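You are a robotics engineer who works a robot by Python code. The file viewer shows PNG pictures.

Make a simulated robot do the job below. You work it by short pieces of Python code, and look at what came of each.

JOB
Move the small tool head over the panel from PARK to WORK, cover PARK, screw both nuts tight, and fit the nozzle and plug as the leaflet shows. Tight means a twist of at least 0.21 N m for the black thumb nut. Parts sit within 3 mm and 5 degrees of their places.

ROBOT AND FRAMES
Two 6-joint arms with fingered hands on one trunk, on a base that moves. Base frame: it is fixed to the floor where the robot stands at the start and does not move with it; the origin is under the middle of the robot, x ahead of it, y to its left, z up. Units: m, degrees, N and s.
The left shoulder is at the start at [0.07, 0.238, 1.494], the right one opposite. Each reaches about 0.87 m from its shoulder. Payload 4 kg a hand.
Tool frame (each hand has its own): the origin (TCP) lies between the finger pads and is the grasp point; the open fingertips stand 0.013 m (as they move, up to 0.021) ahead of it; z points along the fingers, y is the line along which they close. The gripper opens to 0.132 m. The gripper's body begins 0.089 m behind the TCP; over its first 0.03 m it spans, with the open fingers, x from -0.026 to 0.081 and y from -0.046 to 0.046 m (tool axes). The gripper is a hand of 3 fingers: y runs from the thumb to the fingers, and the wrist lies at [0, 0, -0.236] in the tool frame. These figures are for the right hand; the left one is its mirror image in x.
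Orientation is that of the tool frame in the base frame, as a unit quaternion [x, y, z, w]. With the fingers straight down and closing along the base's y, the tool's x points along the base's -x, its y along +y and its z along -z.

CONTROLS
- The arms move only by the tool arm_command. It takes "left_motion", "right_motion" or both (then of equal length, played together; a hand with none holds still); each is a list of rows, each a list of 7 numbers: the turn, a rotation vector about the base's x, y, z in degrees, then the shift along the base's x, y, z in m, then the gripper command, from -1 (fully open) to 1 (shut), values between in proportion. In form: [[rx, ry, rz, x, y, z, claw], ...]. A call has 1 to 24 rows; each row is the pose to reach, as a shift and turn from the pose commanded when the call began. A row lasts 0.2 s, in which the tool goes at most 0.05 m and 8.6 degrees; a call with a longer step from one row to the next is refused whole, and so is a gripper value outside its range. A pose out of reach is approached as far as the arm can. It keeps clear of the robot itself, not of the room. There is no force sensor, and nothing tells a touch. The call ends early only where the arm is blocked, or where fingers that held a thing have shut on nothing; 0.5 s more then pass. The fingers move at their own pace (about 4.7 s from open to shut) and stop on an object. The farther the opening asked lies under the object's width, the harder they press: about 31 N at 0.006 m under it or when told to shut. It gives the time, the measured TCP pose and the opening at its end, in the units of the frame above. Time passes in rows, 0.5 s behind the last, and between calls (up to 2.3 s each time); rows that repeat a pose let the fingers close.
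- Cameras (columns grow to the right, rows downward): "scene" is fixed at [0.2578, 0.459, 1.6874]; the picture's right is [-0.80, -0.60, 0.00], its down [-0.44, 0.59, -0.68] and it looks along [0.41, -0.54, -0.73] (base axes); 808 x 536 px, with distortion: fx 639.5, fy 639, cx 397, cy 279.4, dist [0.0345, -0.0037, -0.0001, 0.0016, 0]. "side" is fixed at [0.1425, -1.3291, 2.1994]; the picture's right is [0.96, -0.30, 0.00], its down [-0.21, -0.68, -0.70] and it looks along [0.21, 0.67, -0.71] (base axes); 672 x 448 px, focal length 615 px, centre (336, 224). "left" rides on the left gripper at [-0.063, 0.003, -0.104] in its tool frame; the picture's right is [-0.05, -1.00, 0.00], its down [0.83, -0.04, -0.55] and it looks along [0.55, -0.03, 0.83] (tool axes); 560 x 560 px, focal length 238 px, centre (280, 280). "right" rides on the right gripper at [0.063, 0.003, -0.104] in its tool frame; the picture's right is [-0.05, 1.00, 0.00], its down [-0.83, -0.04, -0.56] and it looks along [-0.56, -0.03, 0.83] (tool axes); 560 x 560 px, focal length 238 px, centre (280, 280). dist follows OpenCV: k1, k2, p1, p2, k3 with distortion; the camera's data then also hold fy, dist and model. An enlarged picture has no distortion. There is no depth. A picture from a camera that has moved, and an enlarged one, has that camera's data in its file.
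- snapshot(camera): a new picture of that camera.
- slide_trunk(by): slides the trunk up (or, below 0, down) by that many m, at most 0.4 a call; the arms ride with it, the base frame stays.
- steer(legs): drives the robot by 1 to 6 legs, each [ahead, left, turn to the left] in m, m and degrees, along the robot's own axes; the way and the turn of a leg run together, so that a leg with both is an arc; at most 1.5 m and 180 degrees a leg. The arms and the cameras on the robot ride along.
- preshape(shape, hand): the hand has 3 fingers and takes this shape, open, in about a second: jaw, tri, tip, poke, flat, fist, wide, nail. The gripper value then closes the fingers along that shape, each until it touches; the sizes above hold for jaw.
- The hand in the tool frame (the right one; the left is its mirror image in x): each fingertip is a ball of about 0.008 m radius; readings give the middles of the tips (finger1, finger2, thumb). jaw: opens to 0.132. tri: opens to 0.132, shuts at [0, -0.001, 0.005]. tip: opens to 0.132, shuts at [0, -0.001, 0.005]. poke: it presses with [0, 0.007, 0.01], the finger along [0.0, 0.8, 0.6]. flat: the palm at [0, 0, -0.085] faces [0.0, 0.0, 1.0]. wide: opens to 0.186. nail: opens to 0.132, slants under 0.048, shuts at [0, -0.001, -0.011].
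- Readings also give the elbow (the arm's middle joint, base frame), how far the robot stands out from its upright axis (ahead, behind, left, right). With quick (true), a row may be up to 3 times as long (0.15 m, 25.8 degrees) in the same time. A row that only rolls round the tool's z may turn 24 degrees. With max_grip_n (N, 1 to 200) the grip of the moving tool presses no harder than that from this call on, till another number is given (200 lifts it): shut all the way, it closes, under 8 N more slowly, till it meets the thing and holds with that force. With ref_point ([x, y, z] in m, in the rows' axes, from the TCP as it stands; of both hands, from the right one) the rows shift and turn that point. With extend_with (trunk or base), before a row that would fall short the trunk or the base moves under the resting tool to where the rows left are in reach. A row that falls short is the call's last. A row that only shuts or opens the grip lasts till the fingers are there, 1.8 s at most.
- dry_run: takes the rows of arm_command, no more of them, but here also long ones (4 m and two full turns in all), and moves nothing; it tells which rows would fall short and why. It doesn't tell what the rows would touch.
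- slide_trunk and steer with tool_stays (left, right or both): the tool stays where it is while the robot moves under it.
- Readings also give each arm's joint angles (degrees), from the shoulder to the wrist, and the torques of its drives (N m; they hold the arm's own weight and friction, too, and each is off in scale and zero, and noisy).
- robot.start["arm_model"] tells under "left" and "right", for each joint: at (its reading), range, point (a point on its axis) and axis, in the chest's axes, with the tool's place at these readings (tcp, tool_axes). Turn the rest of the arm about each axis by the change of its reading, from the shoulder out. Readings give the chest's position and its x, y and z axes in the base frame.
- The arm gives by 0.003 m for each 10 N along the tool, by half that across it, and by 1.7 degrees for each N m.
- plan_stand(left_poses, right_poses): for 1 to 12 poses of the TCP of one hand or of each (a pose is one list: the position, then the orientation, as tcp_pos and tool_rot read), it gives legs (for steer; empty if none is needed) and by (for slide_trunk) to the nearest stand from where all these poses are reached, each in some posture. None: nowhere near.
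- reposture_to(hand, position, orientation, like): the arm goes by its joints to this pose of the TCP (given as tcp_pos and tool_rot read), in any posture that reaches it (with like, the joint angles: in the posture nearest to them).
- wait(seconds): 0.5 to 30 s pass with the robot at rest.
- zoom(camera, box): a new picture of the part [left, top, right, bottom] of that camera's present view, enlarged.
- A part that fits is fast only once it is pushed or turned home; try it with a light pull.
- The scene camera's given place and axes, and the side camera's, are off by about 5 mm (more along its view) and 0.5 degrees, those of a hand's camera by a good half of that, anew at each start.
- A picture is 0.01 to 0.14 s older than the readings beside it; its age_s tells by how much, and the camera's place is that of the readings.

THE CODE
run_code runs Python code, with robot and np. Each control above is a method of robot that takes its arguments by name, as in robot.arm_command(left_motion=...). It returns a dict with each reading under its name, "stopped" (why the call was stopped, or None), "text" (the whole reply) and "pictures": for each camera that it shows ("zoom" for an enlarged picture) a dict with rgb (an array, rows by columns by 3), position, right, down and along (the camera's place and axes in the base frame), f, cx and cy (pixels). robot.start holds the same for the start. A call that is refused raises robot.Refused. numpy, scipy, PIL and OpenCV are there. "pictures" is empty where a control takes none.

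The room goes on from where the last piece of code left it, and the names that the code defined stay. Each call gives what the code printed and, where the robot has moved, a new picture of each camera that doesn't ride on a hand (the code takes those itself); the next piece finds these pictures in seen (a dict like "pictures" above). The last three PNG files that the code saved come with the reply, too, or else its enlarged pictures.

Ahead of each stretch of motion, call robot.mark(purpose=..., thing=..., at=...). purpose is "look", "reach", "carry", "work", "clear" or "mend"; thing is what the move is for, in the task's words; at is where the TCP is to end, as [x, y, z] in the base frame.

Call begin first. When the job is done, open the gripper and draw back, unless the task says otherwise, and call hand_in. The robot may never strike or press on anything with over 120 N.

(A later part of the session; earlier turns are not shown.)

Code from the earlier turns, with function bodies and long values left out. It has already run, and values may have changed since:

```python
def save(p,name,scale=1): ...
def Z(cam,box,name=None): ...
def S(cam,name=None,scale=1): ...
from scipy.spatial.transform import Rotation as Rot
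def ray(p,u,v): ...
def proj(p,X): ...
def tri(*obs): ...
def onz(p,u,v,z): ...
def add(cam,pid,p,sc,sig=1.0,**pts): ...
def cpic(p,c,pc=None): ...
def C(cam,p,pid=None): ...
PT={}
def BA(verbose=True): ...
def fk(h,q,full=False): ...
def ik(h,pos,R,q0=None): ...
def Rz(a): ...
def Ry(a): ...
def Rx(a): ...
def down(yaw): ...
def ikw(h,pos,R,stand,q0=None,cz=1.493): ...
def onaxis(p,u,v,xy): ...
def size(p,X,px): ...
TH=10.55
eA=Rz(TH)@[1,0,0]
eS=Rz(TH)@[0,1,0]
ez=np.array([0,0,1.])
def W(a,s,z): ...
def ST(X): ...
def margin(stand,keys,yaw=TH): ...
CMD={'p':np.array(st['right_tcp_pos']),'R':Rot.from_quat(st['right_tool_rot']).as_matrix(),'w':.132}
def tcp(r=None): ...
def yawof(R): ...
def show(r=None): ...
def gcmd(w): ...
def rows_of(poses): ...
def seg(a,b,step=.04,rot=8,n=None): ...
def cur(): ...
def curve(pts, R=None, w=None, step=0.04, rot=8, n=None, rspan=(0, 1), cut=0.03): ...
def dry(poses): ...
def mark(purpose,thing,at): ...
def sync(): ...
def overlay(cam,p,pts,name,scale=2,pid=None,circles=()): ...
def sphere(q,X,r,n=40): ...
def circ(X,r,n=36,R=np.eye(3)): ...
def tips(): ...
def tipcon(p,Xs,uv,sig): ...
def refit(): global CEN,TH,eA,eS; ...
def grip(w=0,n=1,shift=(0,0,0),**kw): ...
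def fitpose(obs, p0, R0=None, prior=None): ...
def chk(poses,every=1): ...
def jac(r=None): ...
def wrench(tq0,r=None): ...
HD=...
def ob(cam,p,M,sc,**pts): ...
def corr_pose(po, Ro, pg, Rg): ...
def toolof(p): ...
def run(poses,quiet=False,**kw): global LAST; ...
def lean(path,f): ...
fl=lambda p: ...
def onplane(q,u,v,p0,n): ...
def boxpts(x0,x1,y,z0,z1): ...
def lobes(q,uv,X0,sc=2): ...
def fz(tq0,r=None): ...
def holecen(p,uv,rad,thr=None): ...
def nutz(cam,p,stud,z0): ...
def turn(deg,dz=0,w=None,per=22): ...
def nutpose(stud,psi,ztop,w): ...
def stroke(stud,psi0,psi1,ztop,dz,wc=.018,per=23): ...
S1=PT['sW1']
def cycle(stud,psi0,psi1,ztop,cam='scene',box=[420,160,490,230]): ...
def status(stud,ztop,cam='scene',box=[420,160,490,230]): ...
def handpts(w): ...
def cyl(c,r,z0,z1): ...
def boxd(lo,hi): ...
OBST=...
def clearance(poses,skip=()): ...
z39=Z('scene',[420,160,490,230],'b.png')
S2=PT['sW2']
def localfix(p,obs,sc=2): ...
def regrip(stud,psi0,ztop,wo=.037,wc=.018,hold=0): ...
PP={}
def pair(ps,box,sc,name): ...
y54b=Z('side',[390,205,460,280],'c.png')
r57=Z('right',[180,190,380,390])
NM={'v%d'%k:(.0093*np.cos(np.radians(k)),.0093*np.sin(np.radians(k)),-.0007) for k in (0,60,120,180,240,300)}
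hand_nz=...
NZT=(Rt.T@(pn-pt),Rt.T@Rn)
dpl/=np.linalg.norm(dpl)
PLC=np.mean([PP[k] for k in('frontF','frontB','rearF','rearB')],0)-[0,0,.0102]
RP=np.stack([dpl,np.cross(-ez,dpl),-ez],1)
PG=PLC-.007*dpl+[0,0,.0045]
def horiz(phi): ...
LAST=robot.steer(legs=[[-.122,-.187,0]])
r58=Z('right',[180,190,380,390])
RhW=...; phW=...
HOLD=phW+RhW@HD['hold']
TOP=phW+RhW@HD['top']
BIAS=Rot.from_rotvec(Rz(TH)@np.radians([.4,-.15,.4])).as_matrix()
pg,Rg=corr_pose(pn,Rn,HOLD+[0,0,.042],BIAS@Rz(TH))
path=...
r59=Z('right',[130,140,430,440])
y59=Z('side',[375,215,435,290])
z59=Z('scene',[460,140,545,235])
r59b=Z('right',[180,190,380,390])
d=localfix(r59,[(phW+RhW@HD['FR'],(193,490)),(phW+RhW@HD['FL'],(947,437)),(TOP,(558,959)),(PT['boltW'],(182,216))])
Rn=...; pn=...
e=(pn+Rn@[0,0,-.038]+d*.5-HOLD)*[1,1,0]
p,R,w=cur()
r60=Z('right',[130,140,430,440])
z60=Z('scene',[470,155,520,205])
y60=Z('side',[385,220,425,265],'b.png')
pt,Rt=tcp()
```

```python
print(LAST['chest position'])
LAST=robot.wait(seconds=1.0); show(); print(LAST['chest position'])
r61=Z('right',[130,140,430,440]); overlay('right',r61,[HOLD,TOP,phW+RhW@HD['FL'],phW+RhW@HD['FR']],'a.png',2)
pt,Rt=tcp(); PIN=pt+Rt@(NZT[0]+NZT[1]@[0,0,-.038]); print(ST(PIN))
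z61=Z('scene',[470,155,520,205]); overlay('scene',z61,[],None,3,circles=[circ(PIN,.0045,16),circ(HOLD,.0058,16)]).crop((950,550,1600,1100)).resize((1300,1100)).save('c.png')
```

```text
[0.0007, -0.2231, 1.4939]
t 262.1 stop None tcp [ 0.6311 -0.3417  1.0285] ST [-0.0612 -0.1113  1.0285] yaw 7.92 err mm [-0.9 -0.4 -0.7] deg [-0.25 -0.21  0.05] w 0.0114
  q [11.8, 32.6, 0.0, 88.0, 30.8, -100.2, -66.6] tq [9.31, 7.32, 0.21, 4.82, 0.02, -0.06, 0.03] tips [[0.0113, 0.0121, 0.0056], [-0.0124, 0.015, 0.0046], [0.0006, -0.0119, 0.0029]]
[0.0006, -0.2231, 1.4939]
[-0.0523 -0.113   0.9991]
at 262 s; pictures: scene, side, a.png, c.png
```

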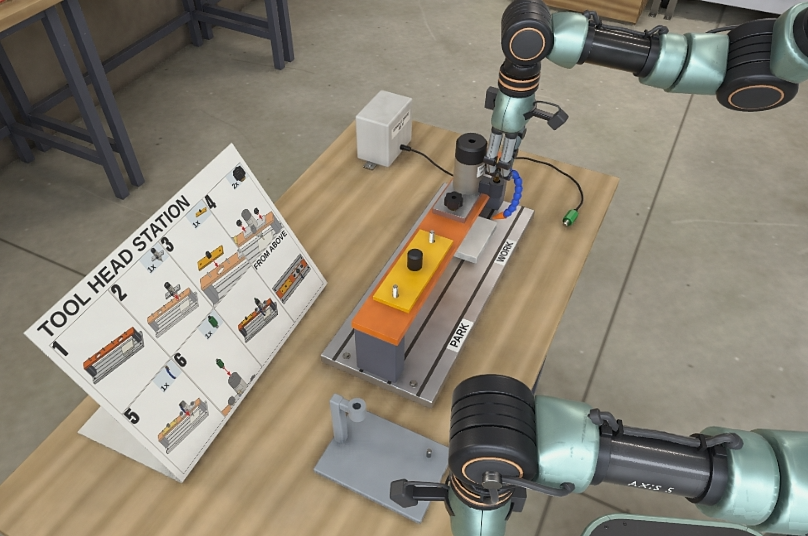

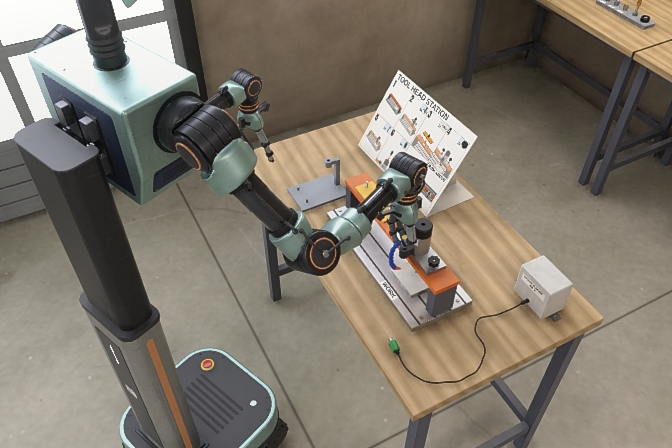

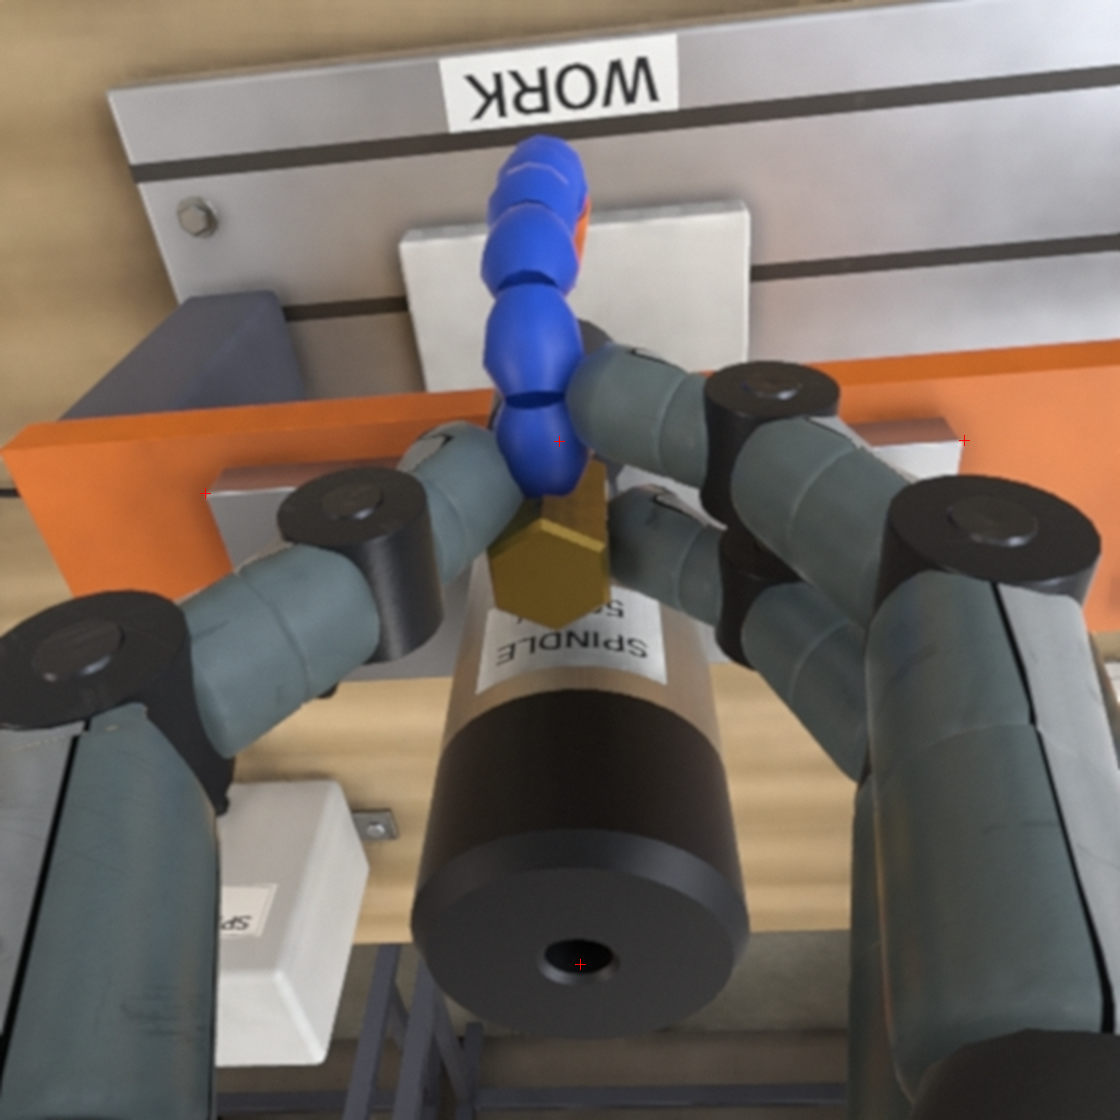

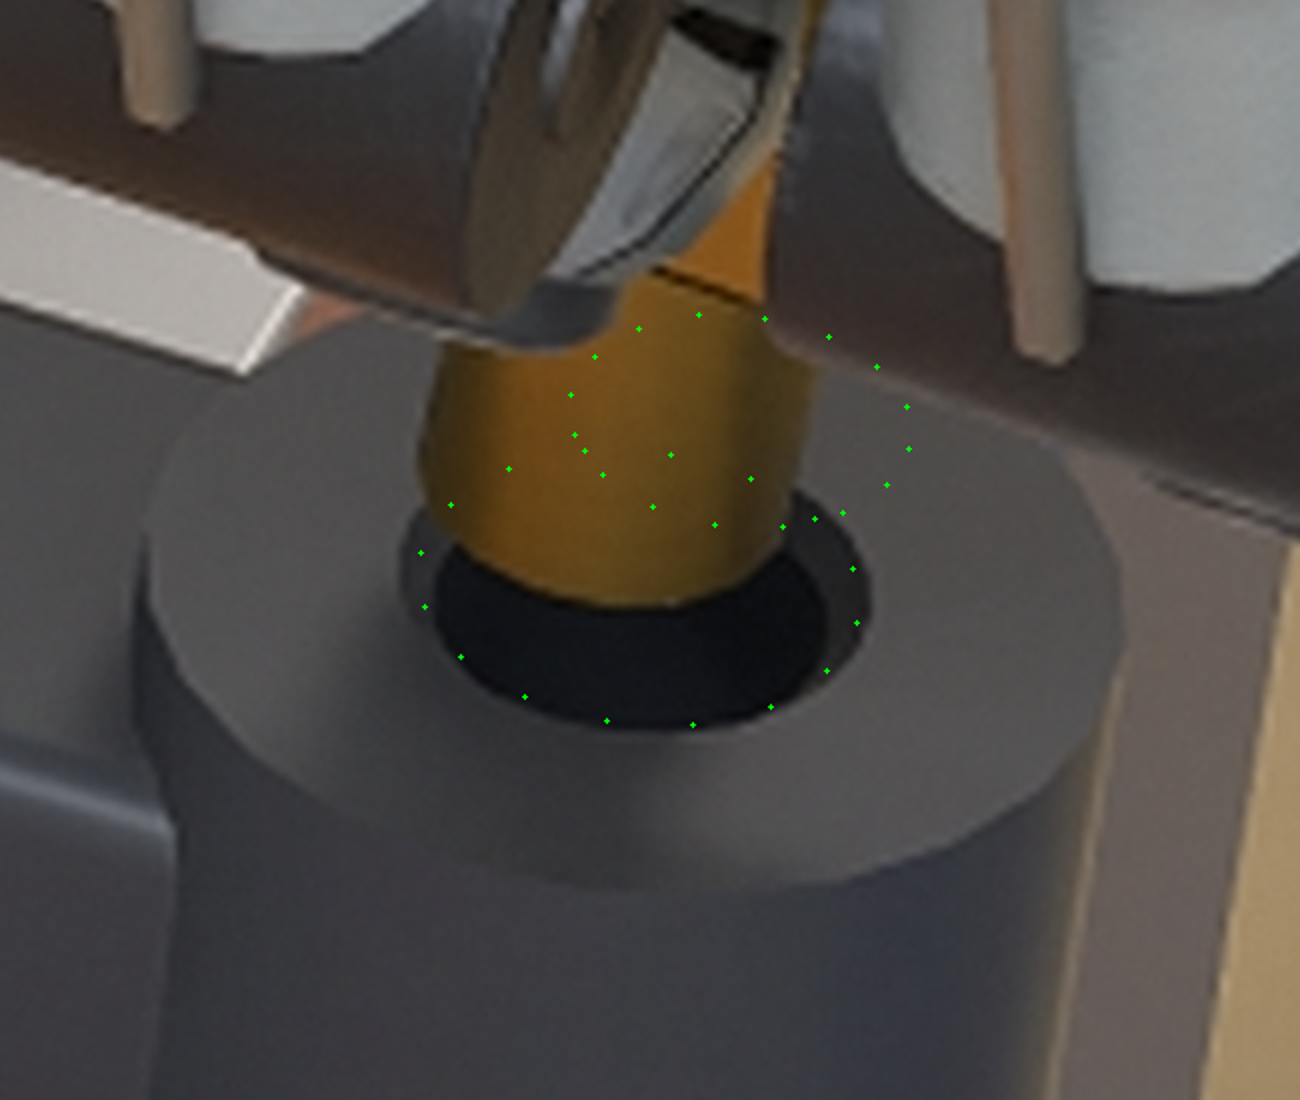

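```python
r61b=Z('right',[180,190,380,390]); y61=Z('side',[375,215,435,290]); z61b=Z('scene',[460,140,545,235])
print(ST(toolof(r59)[0]),ST(toolof(r61)[0]))
d=localfix(r61,[(phW+RhW@HD['FR'],(206,493)),(phW+RhW@HD['FL'],(964,441)),(TOP,(579,962)),(PT['boltW'],(192,218))])
pn,Rn=fitpose(ob('right',r61b,NM,2,**hand_nz),HOLD+[0,0,.042],Rn,prior=.1)
print(ST(pn+d+Rn@[0,0,-.038]))
for zz in (.9985,.9995): print(ST(onz(C('scene',z61),(950+610/2)/3,(550+478/2)/3,zz)))
print('socket',ST(onz(C('scene',z61),(950+636/2)/3,(550+590/2)/3,HOLD[2])),ST(HOLD))
print(proj(C('side',y60),[pn+d+Rn@np.array(NM[k]) for k in('v0','v60','v120','v180')]))
```

```text
[-0.0601 -0.1048  1.0292] [-0.0605 -0.1079  1.0278]
local shift (a,s,z) mm [0.1 0.  0.2] [-0.2  0.  -0.1 -0.4  0.5  0.2 -0.3  0.4  0.1  0.1  0.3]
fit ST [-0.052  -0.109   1.0369] rot(a,s,z) [-0.1  -0.51  0.54] rms 1.24 max 2.61
[-0.0516 -0.109   0.9991]
[-0.0498 -0.11    0.9985]
[-0.0502 -0.1087  0.9995]
socket [-0.0512 -0.1093  0.9957] [-0.0512 -0.1094  0.9957]
[[366.2576 163.0083]
 [334.4812 149.5737]
 [304.4347 161.996 ]
 [306.0404 188.0057]]
at 262 s; pictures: 370_zoom.png, 371_zoom.png, 372_zoom.png
```

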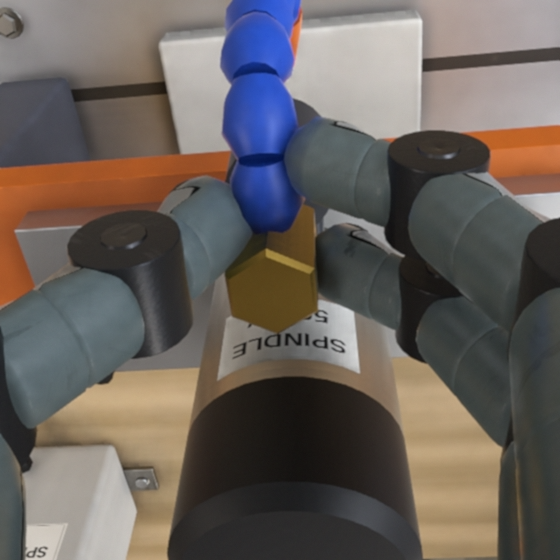

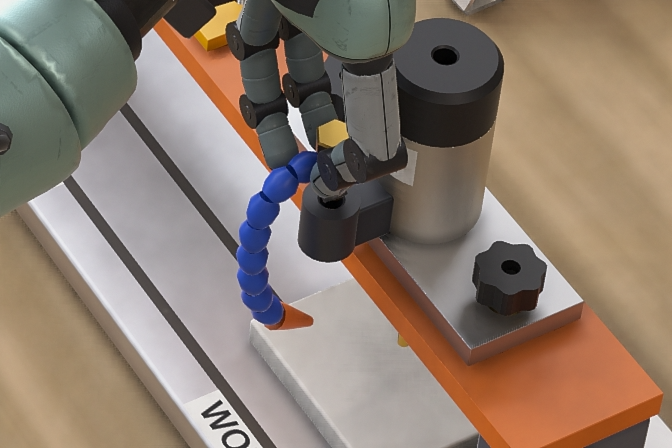

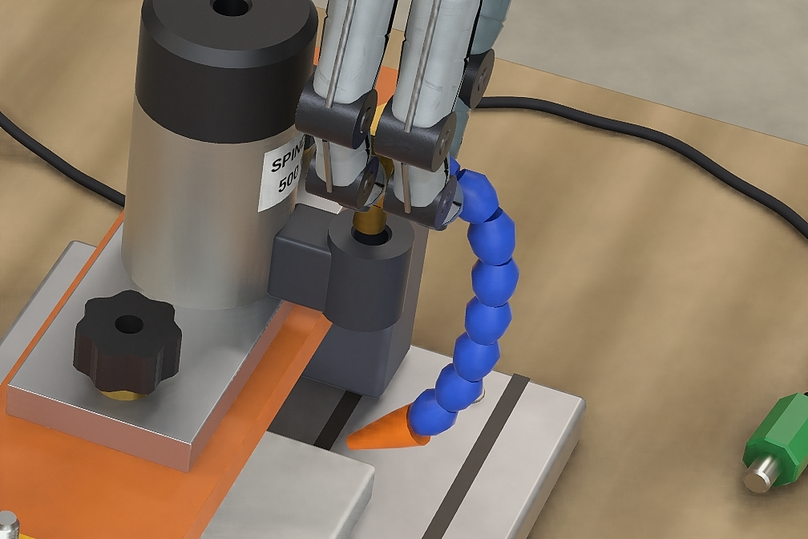

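```python
p,R,w=cur(); TQ0=np.mean([[8.75,7.81,.06,5.11,.11,.06,.09],LAST['right_joint torques'],[8.92,6.95,.35,5.27,-.02,-.14,.06]],0)
p=p-.0005*eA-.0003*eS; PN0=p.copy()
mark('work','nozzle',p-[0,0,.0155])
run([(p-[0,0,dd],R,w) for dd in (.002,.004,.006,.009,.012,.0145,.017)]); print(fz(TQ0),wrench(TQ0))
r62=Z('right',[180,190,380,390]); pair([r61b,r62],(180,0,380,360),2.5,'a.png'); print(ST(toolof(r62)[0]))
z62=Z('scene',[460,140,545,235]); y62=Z('side',[375,215,435,290]); save(z62,'b.png',1.5); save(y62,'c.png',1.5)
```

```text
t 263.8 stop None tcp [ 0.6314 -0.3389  1.0137] ST [-0.0604 -0.1086  1.0137] yaw 7.92 err mm [-0.1  2.8  1.5] deg [-0.38 -0.11  0.05] w 0.0114
  q [11.5, 31.5, 0.0, 85.8, 29.5, -98.0, -67.6] tq [8.43, 6.01, 0.18, 3.96, 0.14, 0.02, -0.03] tips [[0.0113, 0.0121, 0.0056], [-0.0124, 0.015, 0.0046], [0.0006, -0.0119, 0.0029]]
-2.9 [ 4.5316  2.3601 -4.6822 -0.4781  1.032   0.0591]
[-0.0614 -0.1084  1.0131]
at 264 s; pictures: scene, side, a.png, b.png, c.png
```

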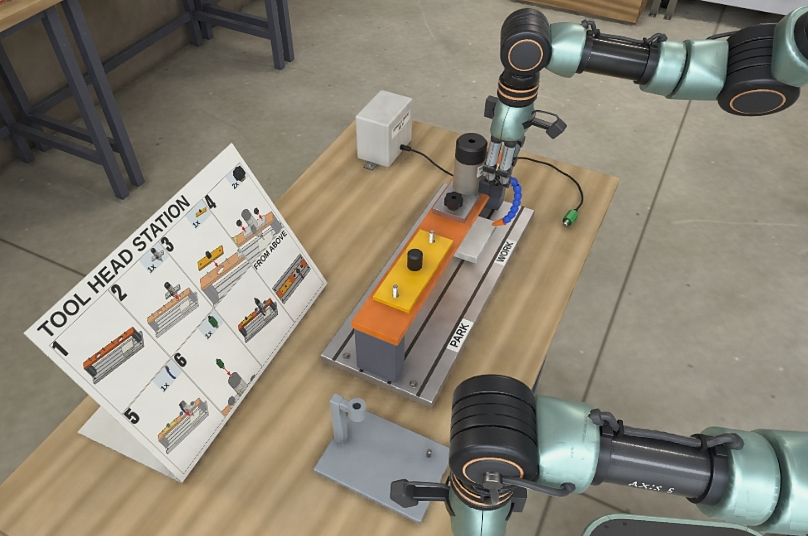

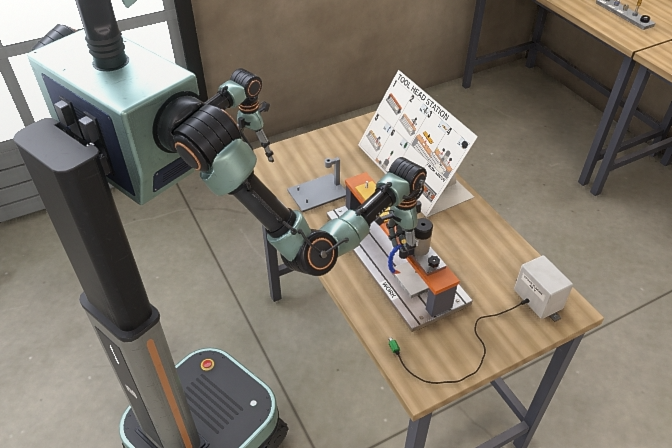

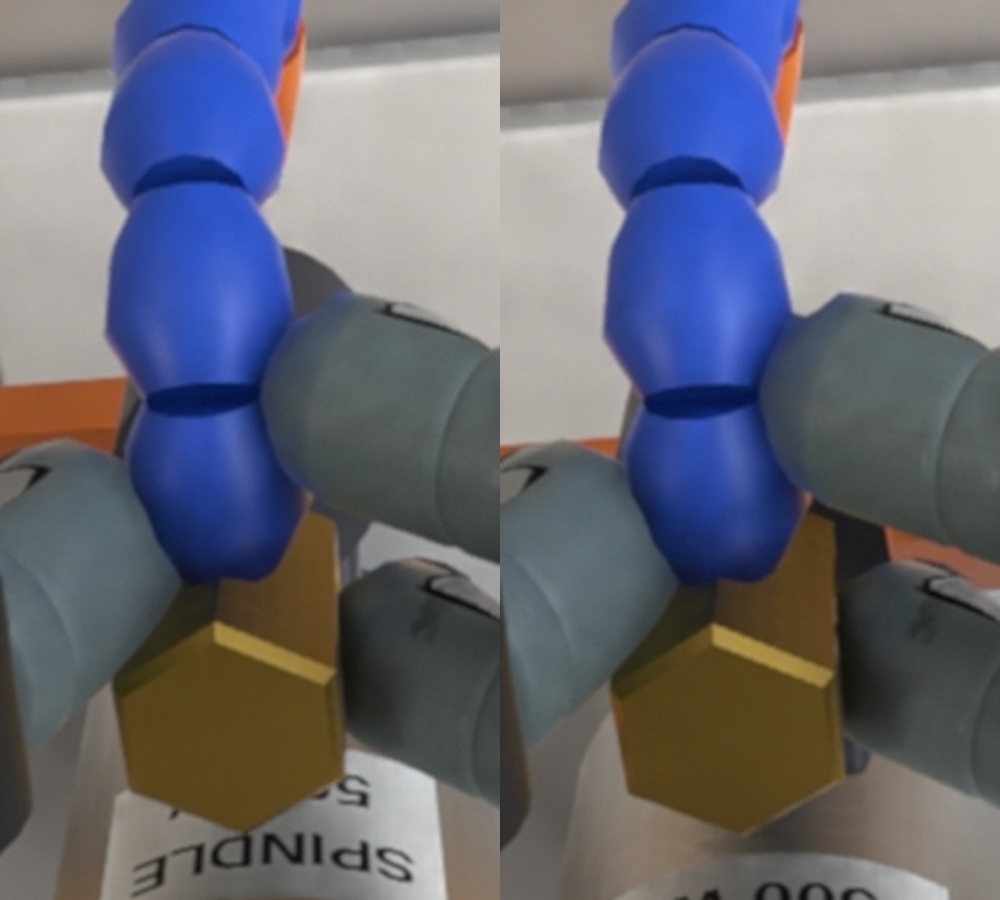

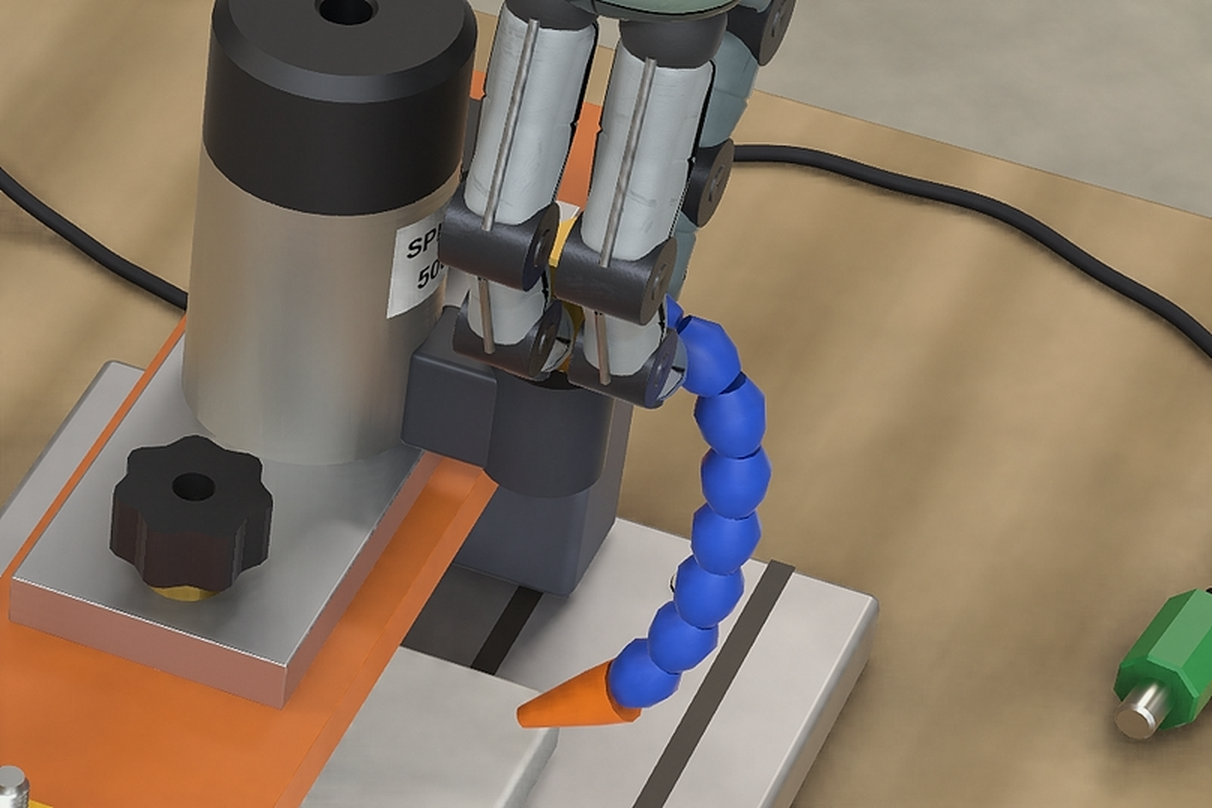

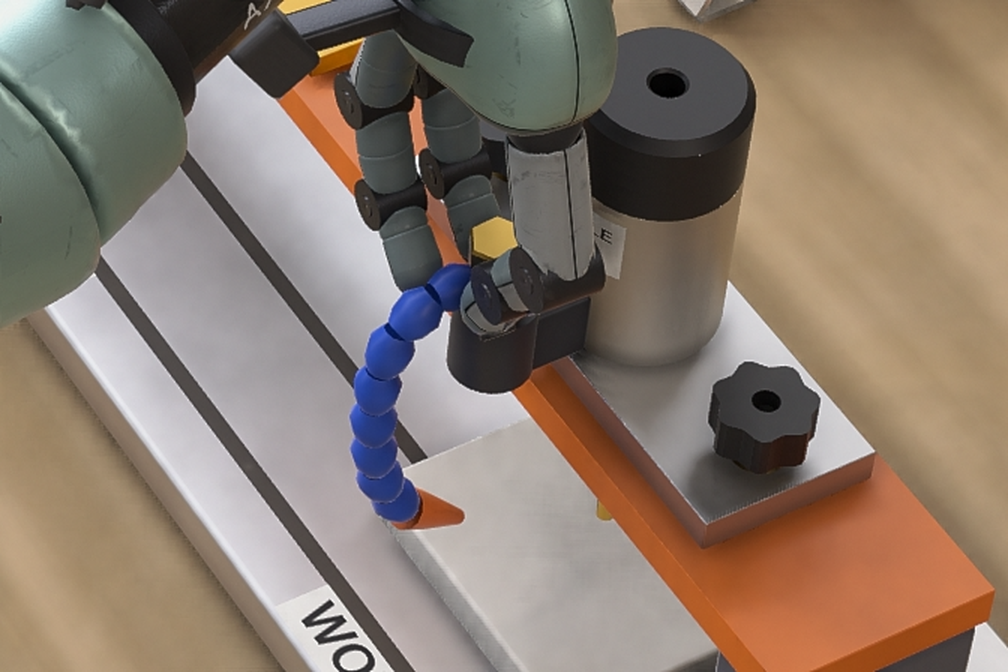

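```python
def bluecen(p):
    a=p['rgb'].astype(int); m=(a[...,2]-a[...,0]>60)&(a[...,2]-a[...,1]>40); yy,xx=np.nonzero(m); return np.array([xx.mean(),yy.mean()]).round(2)
def nzstat():
    z=Z('scene',[460,140,545,235]); y=Z('side',[375,215,435,290]); r=Z('right',[180,190,380,390])
    print('cmd dz %.1f'%((CMD['p'][2]-PN0[2])*1000),'fz',fz(TQ0),'scene',bluecen(z),'side',bluecen(y),'hand',bluecen(r),'tool z',toolof(r)[0][2].round(4)); return z,y,r
print(bluecen(z61b),bluecen(y61)); nzstat()
run([(PN0-[0,0,dd],R,w) for dd in (.019,.021,.021)],quiet=True); z,y,r=nzstat()
pair([r62,r],(180,0,380,360),2,'a.png')
```

```text
[474.52 307.54] [264.47 234.07]
cmd dz -17.0 fz -2.9 scene [470.22 346.09] side [261.13 258.73] hand [260.13 105.88] tool z 1.0131
cmd dz -21.0 fz -9.6 scene [472.87 344.49] side [260.28 259.28] hand [258.49 107.38] tool z 1.0119
at 264 s; pictures: scene, side, a.png
```

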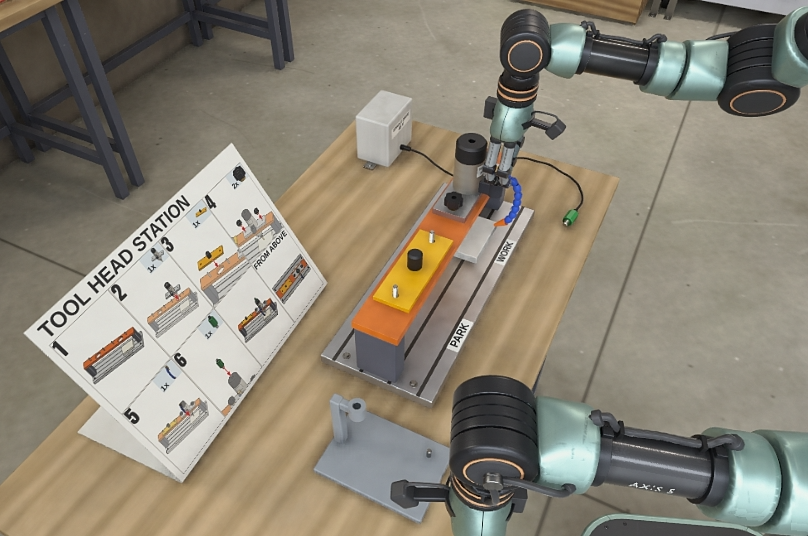

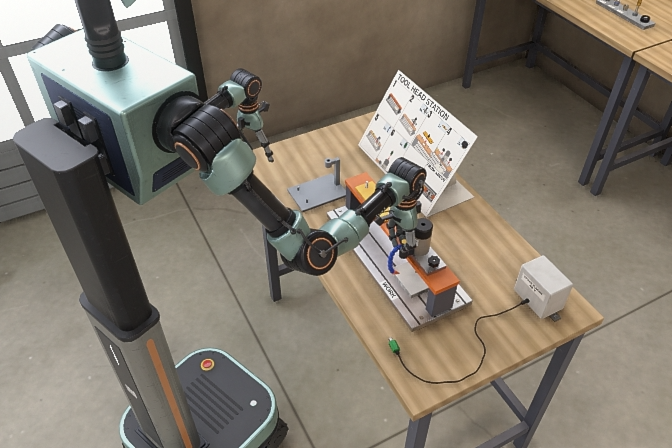

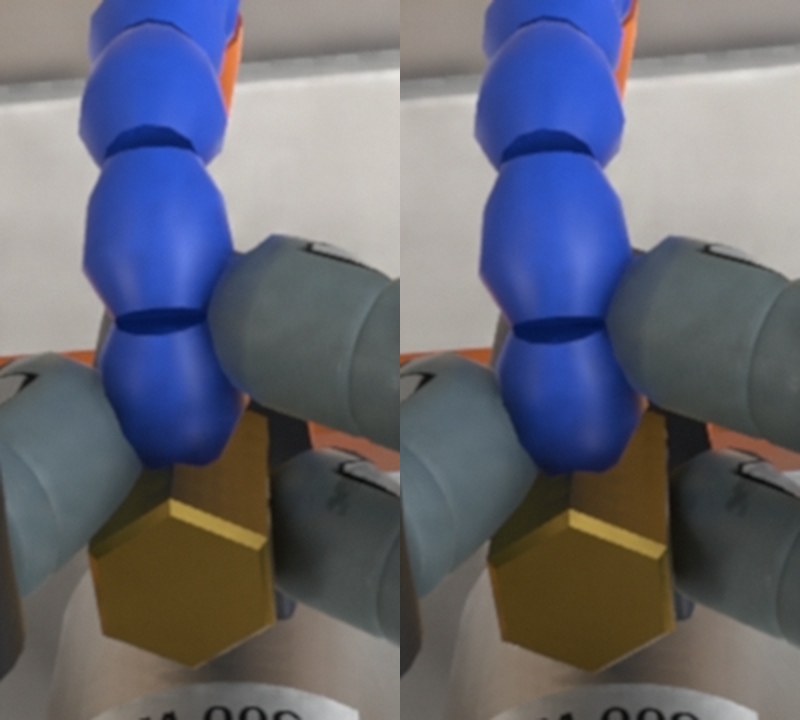

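```python
run([(PN0-[0,0,dd],R,w) for dd in (.017,.015,.0135)],quiet=True); z,y,r=nzstat(); show()
save(z,'b.png')
```

```text
cmd dz -13.5 fz 0.4 scene [473.03 345.04] side [260.16 259.2 ] hand [258.17 105.56] tool z 1.0137
t 265.3 stop None tcp [ 0.6311 -0.34    1.0136] ST [-0.0609 -0.1096  1.0136] yaw 7.80 err mm [-0.4  1.7 -2.1] deg [-0.27  0.01 -0.06] w 0.0117
  q [11.5, 31.5, 0.0, 86.0, 29.5, -98.2, -67.5] tq [8.62, 8.43, 0.01, 5.22, 0.09, -0.65, 0.08] tips [[0.0121, 0.0112, 0.0041], [-0.0124, 0.0145, 0.004], [0.0006, -0.0119, 0.0029]]
at 265 s; pictures: scene, side, b.png
```

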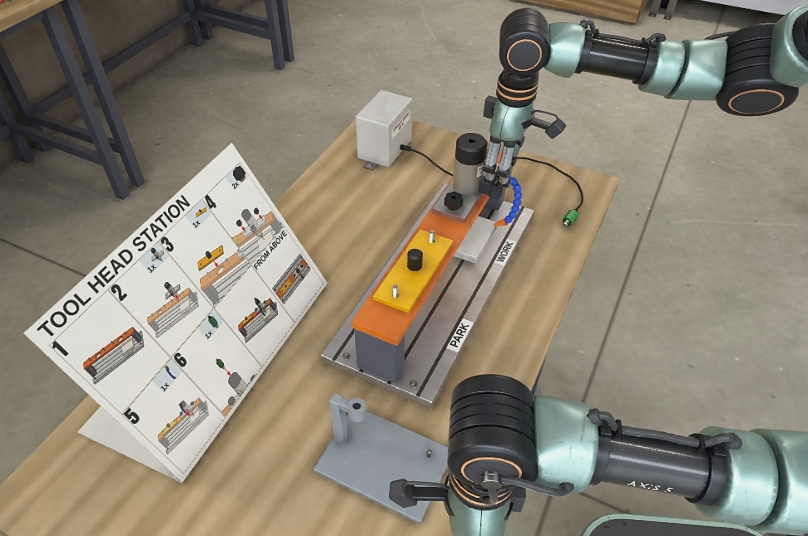

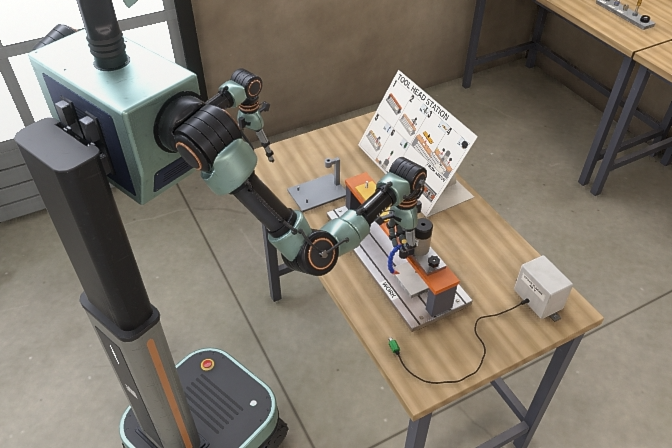

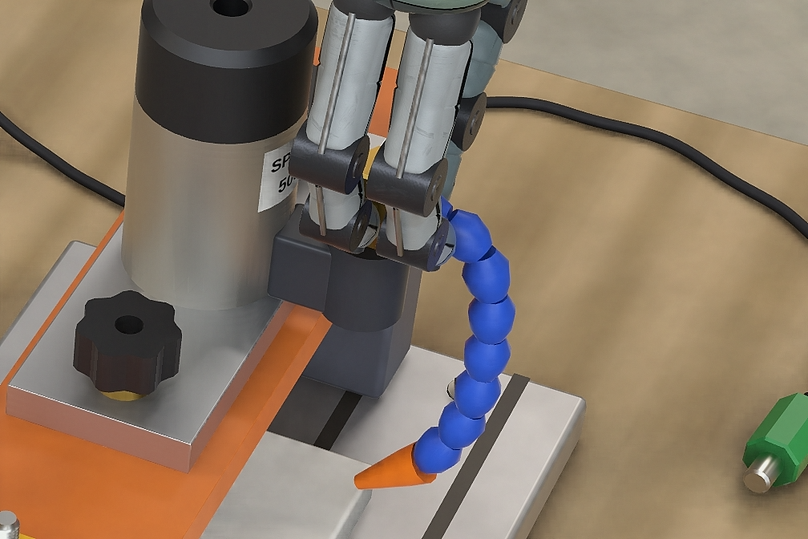

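```python
import inspect
show()
print(CMD)
```

```text
t 265.3 stop None tcp [ 0.6311 -0.34    1.0136] ST [-0.0609 -0.1096  1.0136] yaw 7.80 err mm [-0.4  1.7 -2.1] deg [-0.27  0.01 -0.06] w 0.0117
  q [11.5, 31.5, 0.0, 86.0, 29.5, -98.2, -67.5] tq [8.62, 8.43, 0.01, 5.22, 0.09, -0.65, 0.08] tips [[0.0121, 0.0112, 0.0041], [-0.0124, 0.0145, 0.004], [0.0006, -0.0119, 0.0029]]
{'p': array([ 0.6315, -0.3417,  1.0157]), 'R': array([[-0.9906, -0.1366,  0.008 ],
       [-0.1368,  0.9904, -0.0208],
       [-0.0051, -0.0217, -0.9998]]), 'w': 0.003}
at 265 s; pictures: none, as the robot has not moved
```

```python
z,y,r=nzstat()
p,R,w=cur()
mark('work','nozzle',PN0-[0,0,.0115])
run([(PN0-[0,0,.0115],R,w)])
z2,y2,r2=nzstat()
pair([z,z2],(0,0,z['rgb'].shape[1],z['rgb'].shape[0]),1,'a.png')
pair([r,r2],(0,0,r['rgb'].shape[1],r['rgb'].shape[0]),1,'b.png')
```

```text
cmd dz -13.5 fz 0.4 scene [473.03 345.01] side [260.06 259.38] hand [258.14 104.41] tool z 1.0137
t 265.8 stop None tcp [ 0.6311 -0.34    1.0139] ST [-0.0609 -0.1096  1.0139] yaw 7.80 err mm [-0.4  1.7 -3.8] deg [-0.28  0.13 -0.06] w 0.0116
  q [11.4, 31.6, 0.0, 86.2, 29.7, -98.4, -67.4] tq [9.73, 9.36, 0.05, 6.0, -0.1, -0.7, 0.08] tips [[0.0121, 0.0112, 0.0041], [-0.0124, 0.0145, 0.004], [0.0006, -0.0119, 0.0029]]
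cmd dz -11.5 fz 3.5 scene [473.09 345.26] side [260.05 259.43] hand [258.16 103.27] tool z 1.014
at 266 s; pictures: scene, side, a.png, b.png
```

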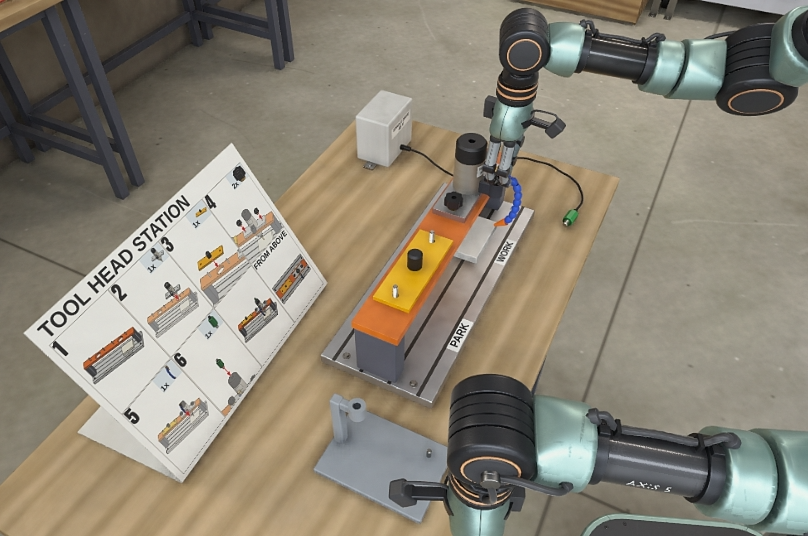

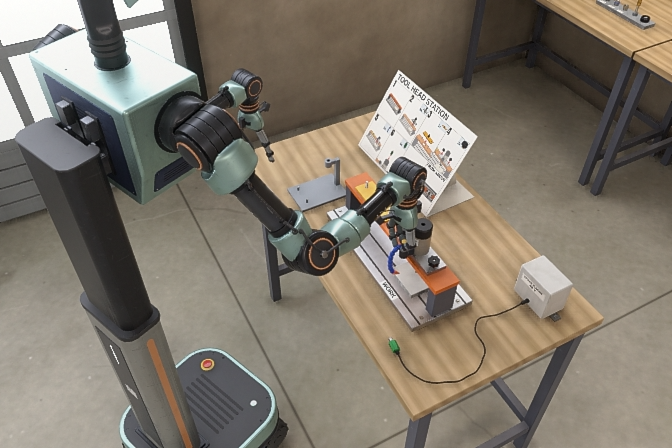

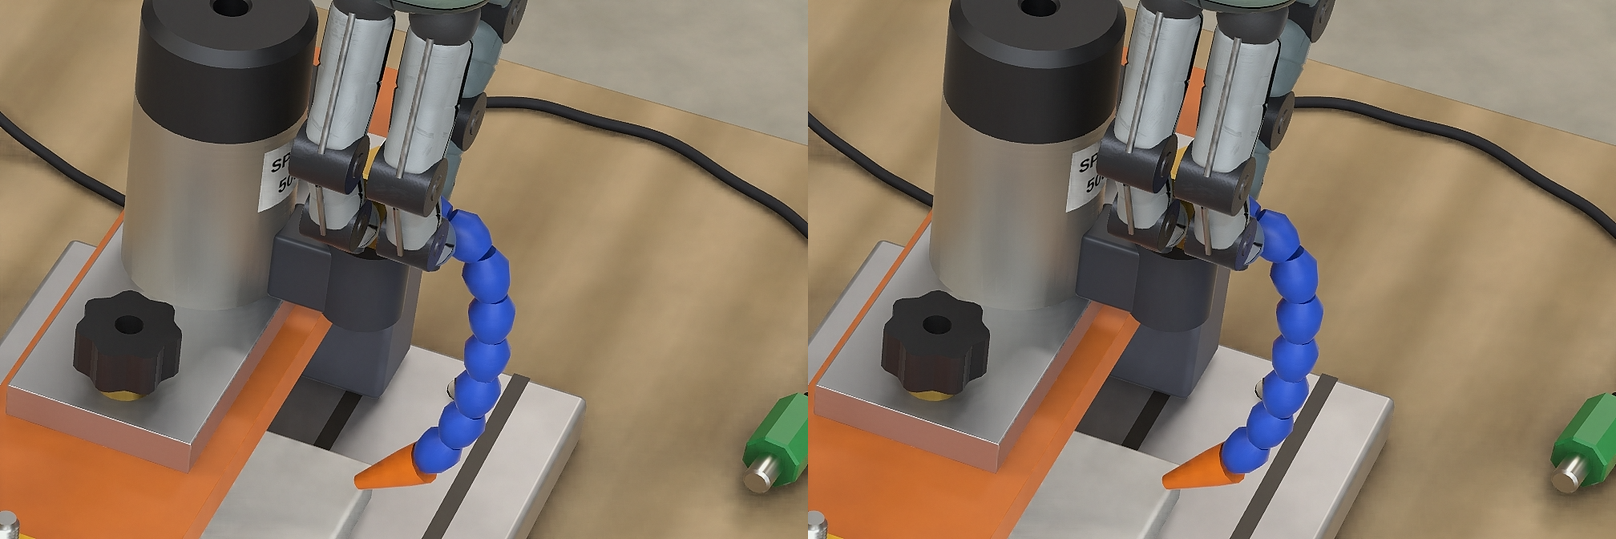

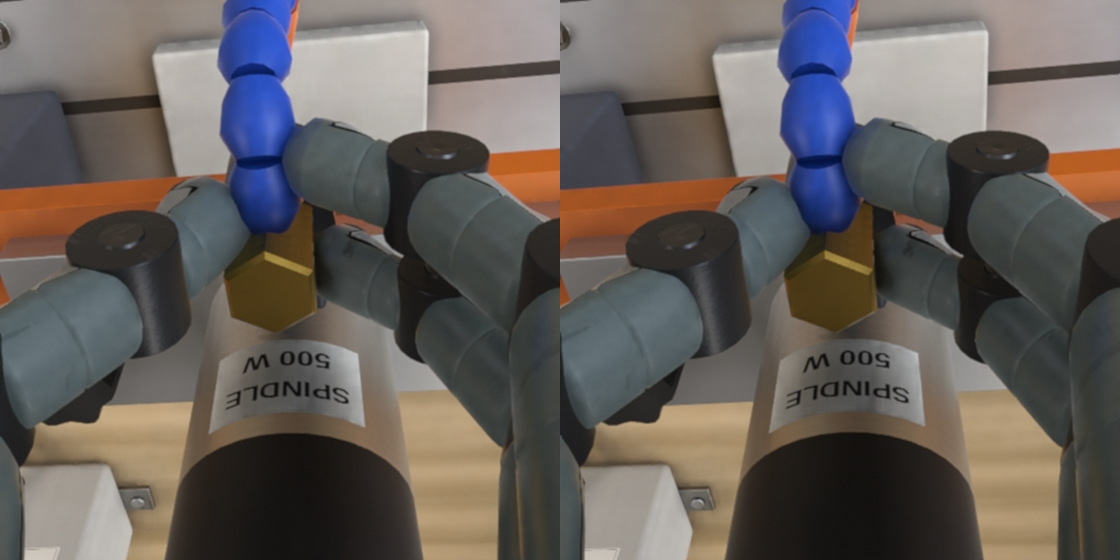

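```python
Z('scene',[110,340,260,470],'a.png'); Z('scene',[200,230,330,360],'b.png')
print(PLC,ST(PLC),dpl,PG,ST(PG)); print(RP); print(list(OBST.keys())); print(NM); print({k:ST(v) for k,v in PP.items()})
print(LAST['text'])
```

```text
[ 0.5561 -0.5172  0.8306] [-0.167  -0.2701  0.8306] [-0.05    0.9987 -0.    ] [ 0.5565 -0.5242  0.8351] [-0.1679 -0.2771  0.8351]
[[-0.05    0.9987 -0.    ]
 [ 0.9987  0.05   -0.    ]
 [-0.     -0.     -1.    ]]
['head', 'brk', 'knob', 'beam', 'sP1', 'sP2', 'nut1', 'holder', 'hexb', 'post', 'pegA', 'pegB', 'hose', 'bed', 'nut2']
{'v0': (np.float64(0.0093), np.float64(0.0), -0.0007), 'v60': (np.float64(0.0046500000000000005), np.float64(0.008054036255195279), -0.0007), 'v120': (np.float64(-0.004649999999999998), np.float64(0.008054036255195279), -0.0007), 'v180': (np.float64(-0.0093), np.float64(1.1389215232070383e-18), -0.0007), 'v240': (np.float64(-0.004650000000000004), np.float64(-0.008054036255195277), -0.0007), 'v300': (np.float64(0.0046500000000000005), np.float64(-0.008054036255195279), -0.0007), 'b1': (-0.0144, 0, -0.0135), 'b2': (-0.0275, 0, -0.0181), 'b3': (-0.0355, 0, -0.0303), 'tip': (np.float64(-0.001661984419226513), np.float64(-0.0001898209987876709), np.float64(-0.1254748678829153))}
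{'rearF': array([-0.1728, -0.2832,  0.8409]), 'rearB': array([-0.1647, -0.2843,  0.8408]), 'frontF': array([-0.1691, -0.2559,  0.8408]), 'frontB': array([-0.1612, -0.2571,  0.8407]), 'tip': array([-0.1636, -0.2436,  0.8304])}
clock: 265.8
left_tcp_pos: [0.3511, 0.2044, 0.9866]
left_tool_rot: [-0.282, 0.959, 0.0, -0.002]
left_gripper_width: 0.132
left_shape: jaw
left_fingertips: [[-0.0121, 0.0741, 0.005], [0.0122, 0.0734, 0.0056], [-0.0003, -0.075, 0.0042]]
left_joint angles: [20.5, -9.4, 0.0, 77.6, -8.8, -98.2, 92.0]
left_joint torques: [11.93, -2.48, 0.19, 6.79, 0.02, 0.03, -0.04]
left_elbow: [0.07, 0.0434, 1.2093]
right_tcp_pos: [0.6311, -0.34, 1.0139]
right_tool_rot: [-0.068, 0.998, -0.013, 0.002]
right_gripper_width: 0.0116
right_shape: jaw
right_fingertips: [[0.0121, 0.0112, 0.0041], [-0.0124, 0.0145, 0.004], [0.0006, -0.0119, 0.0029]]
right_joint angles: [11.4, 31.6, 0.0, 86.2, 29.7, -98.4, -67.4]
right_joint torques: [9.73, 9.36, 0.05, 6.0, -0.1, -0.7, 0.08]
right_elbow: [0.3471, -0.4826, 1.2335]
right joints allow a turn about the tool's z of: [240.0, -100.0]
trunk travel left (down, up): [-0.94, 0.0]
robot x, y, heading: [-0.0036, -0.2239, 33.1]
stands out: [0.616, 0.264, 0.298, 0.497]
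chest position: [0.0024, -0.2224, 1.4938]
chest axes: [[0.8414, 0.5403, -0.0039], [-0.5403, 0.8414, 0.0015], [0.0041, 0.0008, 1.0]]
at 266 s; pictures: a.png, b.png
```

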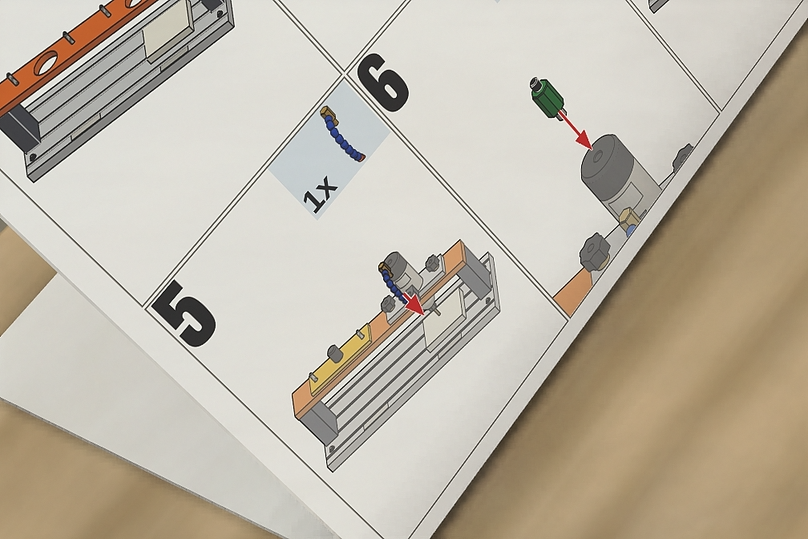

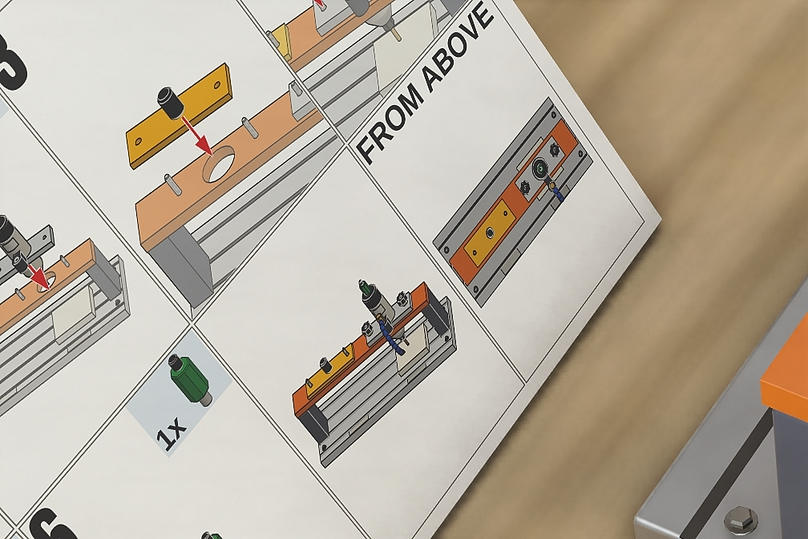

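```python
def caps(pts,r):
    pts=np.array(pts)
    def f(P):
        d=np.full(len(P),9.)
        for a,b in zip(pts,pts[1:]):
            t=np.clip((P-a)@(b-a)/((b-a)@(b-a)),0,1); d=np.minimum(d,np.linalg.norm(P-a-t[:,None]*(b-a),axis=1))
        return d-r
    return f
print(ST(HOLD),ST(TOP))
HT=np.r_[HOLD[:2],1.0217]
OBST['hexb']=caps([HOLD,HT-.005*ez],.0105)
OBST['hose']=caps([HT+a*eA+z*ez for a,z in[(-.0144,-.0135),(-.0275,-.018),(-.0355,-.03),(-.04,-.05),(-.037,-.075),(-.025,-.1),(-.002,-.125)]],.007)
# where the others stand in the model
g=np.array([W(a,s,z) for a in np.arange(-.1,.1,.004) for s in np.arange(-.3,.45,.004) for z in np.arange(.83,1.1,.006)])
for k,f in OBST.items():
    m=f(g)<0.001
    if m.any():
        Q=np.array([ST(x) for x in g[m][::max(1,m.sum()//500)]]); print(k,Q.min(0),Q.max(0))
p,R,w=cur(); pn=p.copy(); pn[2]=1.0128
save_cmd=dict(CMD); CMD.update(p=pn,w=.037)
path=curve([pn+.05*ez-.006*eA, PG+.2*ez, PG+.045*ez],RP,.037,rspan=(.12,.85),cut=.05)
CMD.update(save_cmd)
print(len(path)); clearance([(pn,R,.037)]+path,skip=('hexb','hose')); clearance(path[2:]) if False else None
chk(path,3); dry(path)
for ps in path[:6]:
    H=handpts(.037); P=ps[0]+H[:,:3]@ps[1].T; print(ST(ps[0]),[(k,round(float((OBST[k](P)-H[:,3]).min())*1000,1)) for k in('hexb','hose','head')])
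```

```text
[-0.0512 -0.1094  0.9957] [ 0.0008 -0.1094  1.0618]
head [-0.024 -0.136  0.902] [ 0.024 -0.084  1.058]
brk [-0.064 -0.12   0.974] [-0.04  -0.096  0.992]
knob [-0.012  0.1    0.902] [0.012 0.12  0.992]
beam [-0.036 -0.244  0.83 ] [0.036 0.244 0.926]
sP1 [-0.004  0.172  0.902] [0.004 0.18  0.98 ]
sP2 [-0.004  0.04   0.902] [0.004 0.048 0.98 ]
nut1 [-0.016 -0.06   0.902] [ 0.016 -0.028  0.986]
holder [-0.048  0.348  0.926] [-0.024  0.372  0.944]
hexb [-0.06  -0.12   0.986] [-0.04  -0.1    1.028]
post [-0.024  0.352  0.83 ] [0.008 0.368 0.944]
hose [-0.096 -0.116  0.89 ] [-0.048 -0.104  1.01 ]
bed [-0.1   -0.248  0.83 ] [0.096 0.2   0.836]
nut2 [-0.016 -0.192  0.902] [ 0.016 -0.16   0.986]
21
{'head': (19.8, 0), 'brk': (7.4, 0)}
0 [-0.062  -0.1113  1.0229] [ 12.  32.   0.  87.  31. -99. -67.] 0.0
3 [-0.0737 -0.1229  1.0591] [   9.   38.    0.   94.   37. -103.  -60.] 0.0
6 [-0.1035 -0.1715  1.0527] [ -2.  51.   0.  98.  50. -93. -36.] 0.0
9 [-0.1372 -0.2266  1.0435] [-22.  72.   0. 100.  68. -72.  -9.] 0.0
11 [-0.1587 -0.262   1.0293] [-41.  90.   0.  98.  82. -50.   7.] 4.2
12 [-0.1653 -0.2728  1.0118] [-45.  90.   0.  97.  83. -46.  14.] 1.3
15 [-0.1679 -0.2771  0.9516] [-25.  61.   0.  88.  61. -64.  23.] 0.0
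18 [-0.1679 -0.2771  0.9028] [-17.  50.   0.  78.  53. -65.  20.] 0.0
20 [-0.1679 -0.2771  0.8801] [-14.  46.   0.  73.  50. -64.  17.] 0.0
right hand would fall short: row 12 (row 12: the arm can't take that pose from this posture; short by 0.014 m and 5.0 degrees; another posture of the arm reaches the last pose; with extend_with the robot looks for a place from which the rows are in reach)
right fingertips at the last pose, as now bent (base frame): [[0.566, -0.51, 0.875], [0.57, -0.534, 0.874], [0.544, -0.523, 0.876]]
[-0.062  -0.1113  1.0229] [('hexb', 5.0), ('hose', 11.8), ('head', 20.9)]
[-0.0635 -0.1113  1.0353] [('hexb', 8.2), ('hose', 18.5), ('head', 22.2)]
[-0.0663 -0.113   1.0494] [('hexb', 16.1), ('hose', 28.3), ('head', 24.0)]
[-0.0737 -0.1229  1.0591] [('hexb', 20.5), ('hose', 31.8), ('head', 26.8)]
[-0.0831 -0.138   1.0583] [('hexb', 20.4), ('hose', 29.5), ('head', 29.9)]
[-0.093  -0.1543  1.0556] [('hexb', 27.6), ('hose', 33.3), ('head', 35.8)]
at 266 s; pictures: scene, side
```

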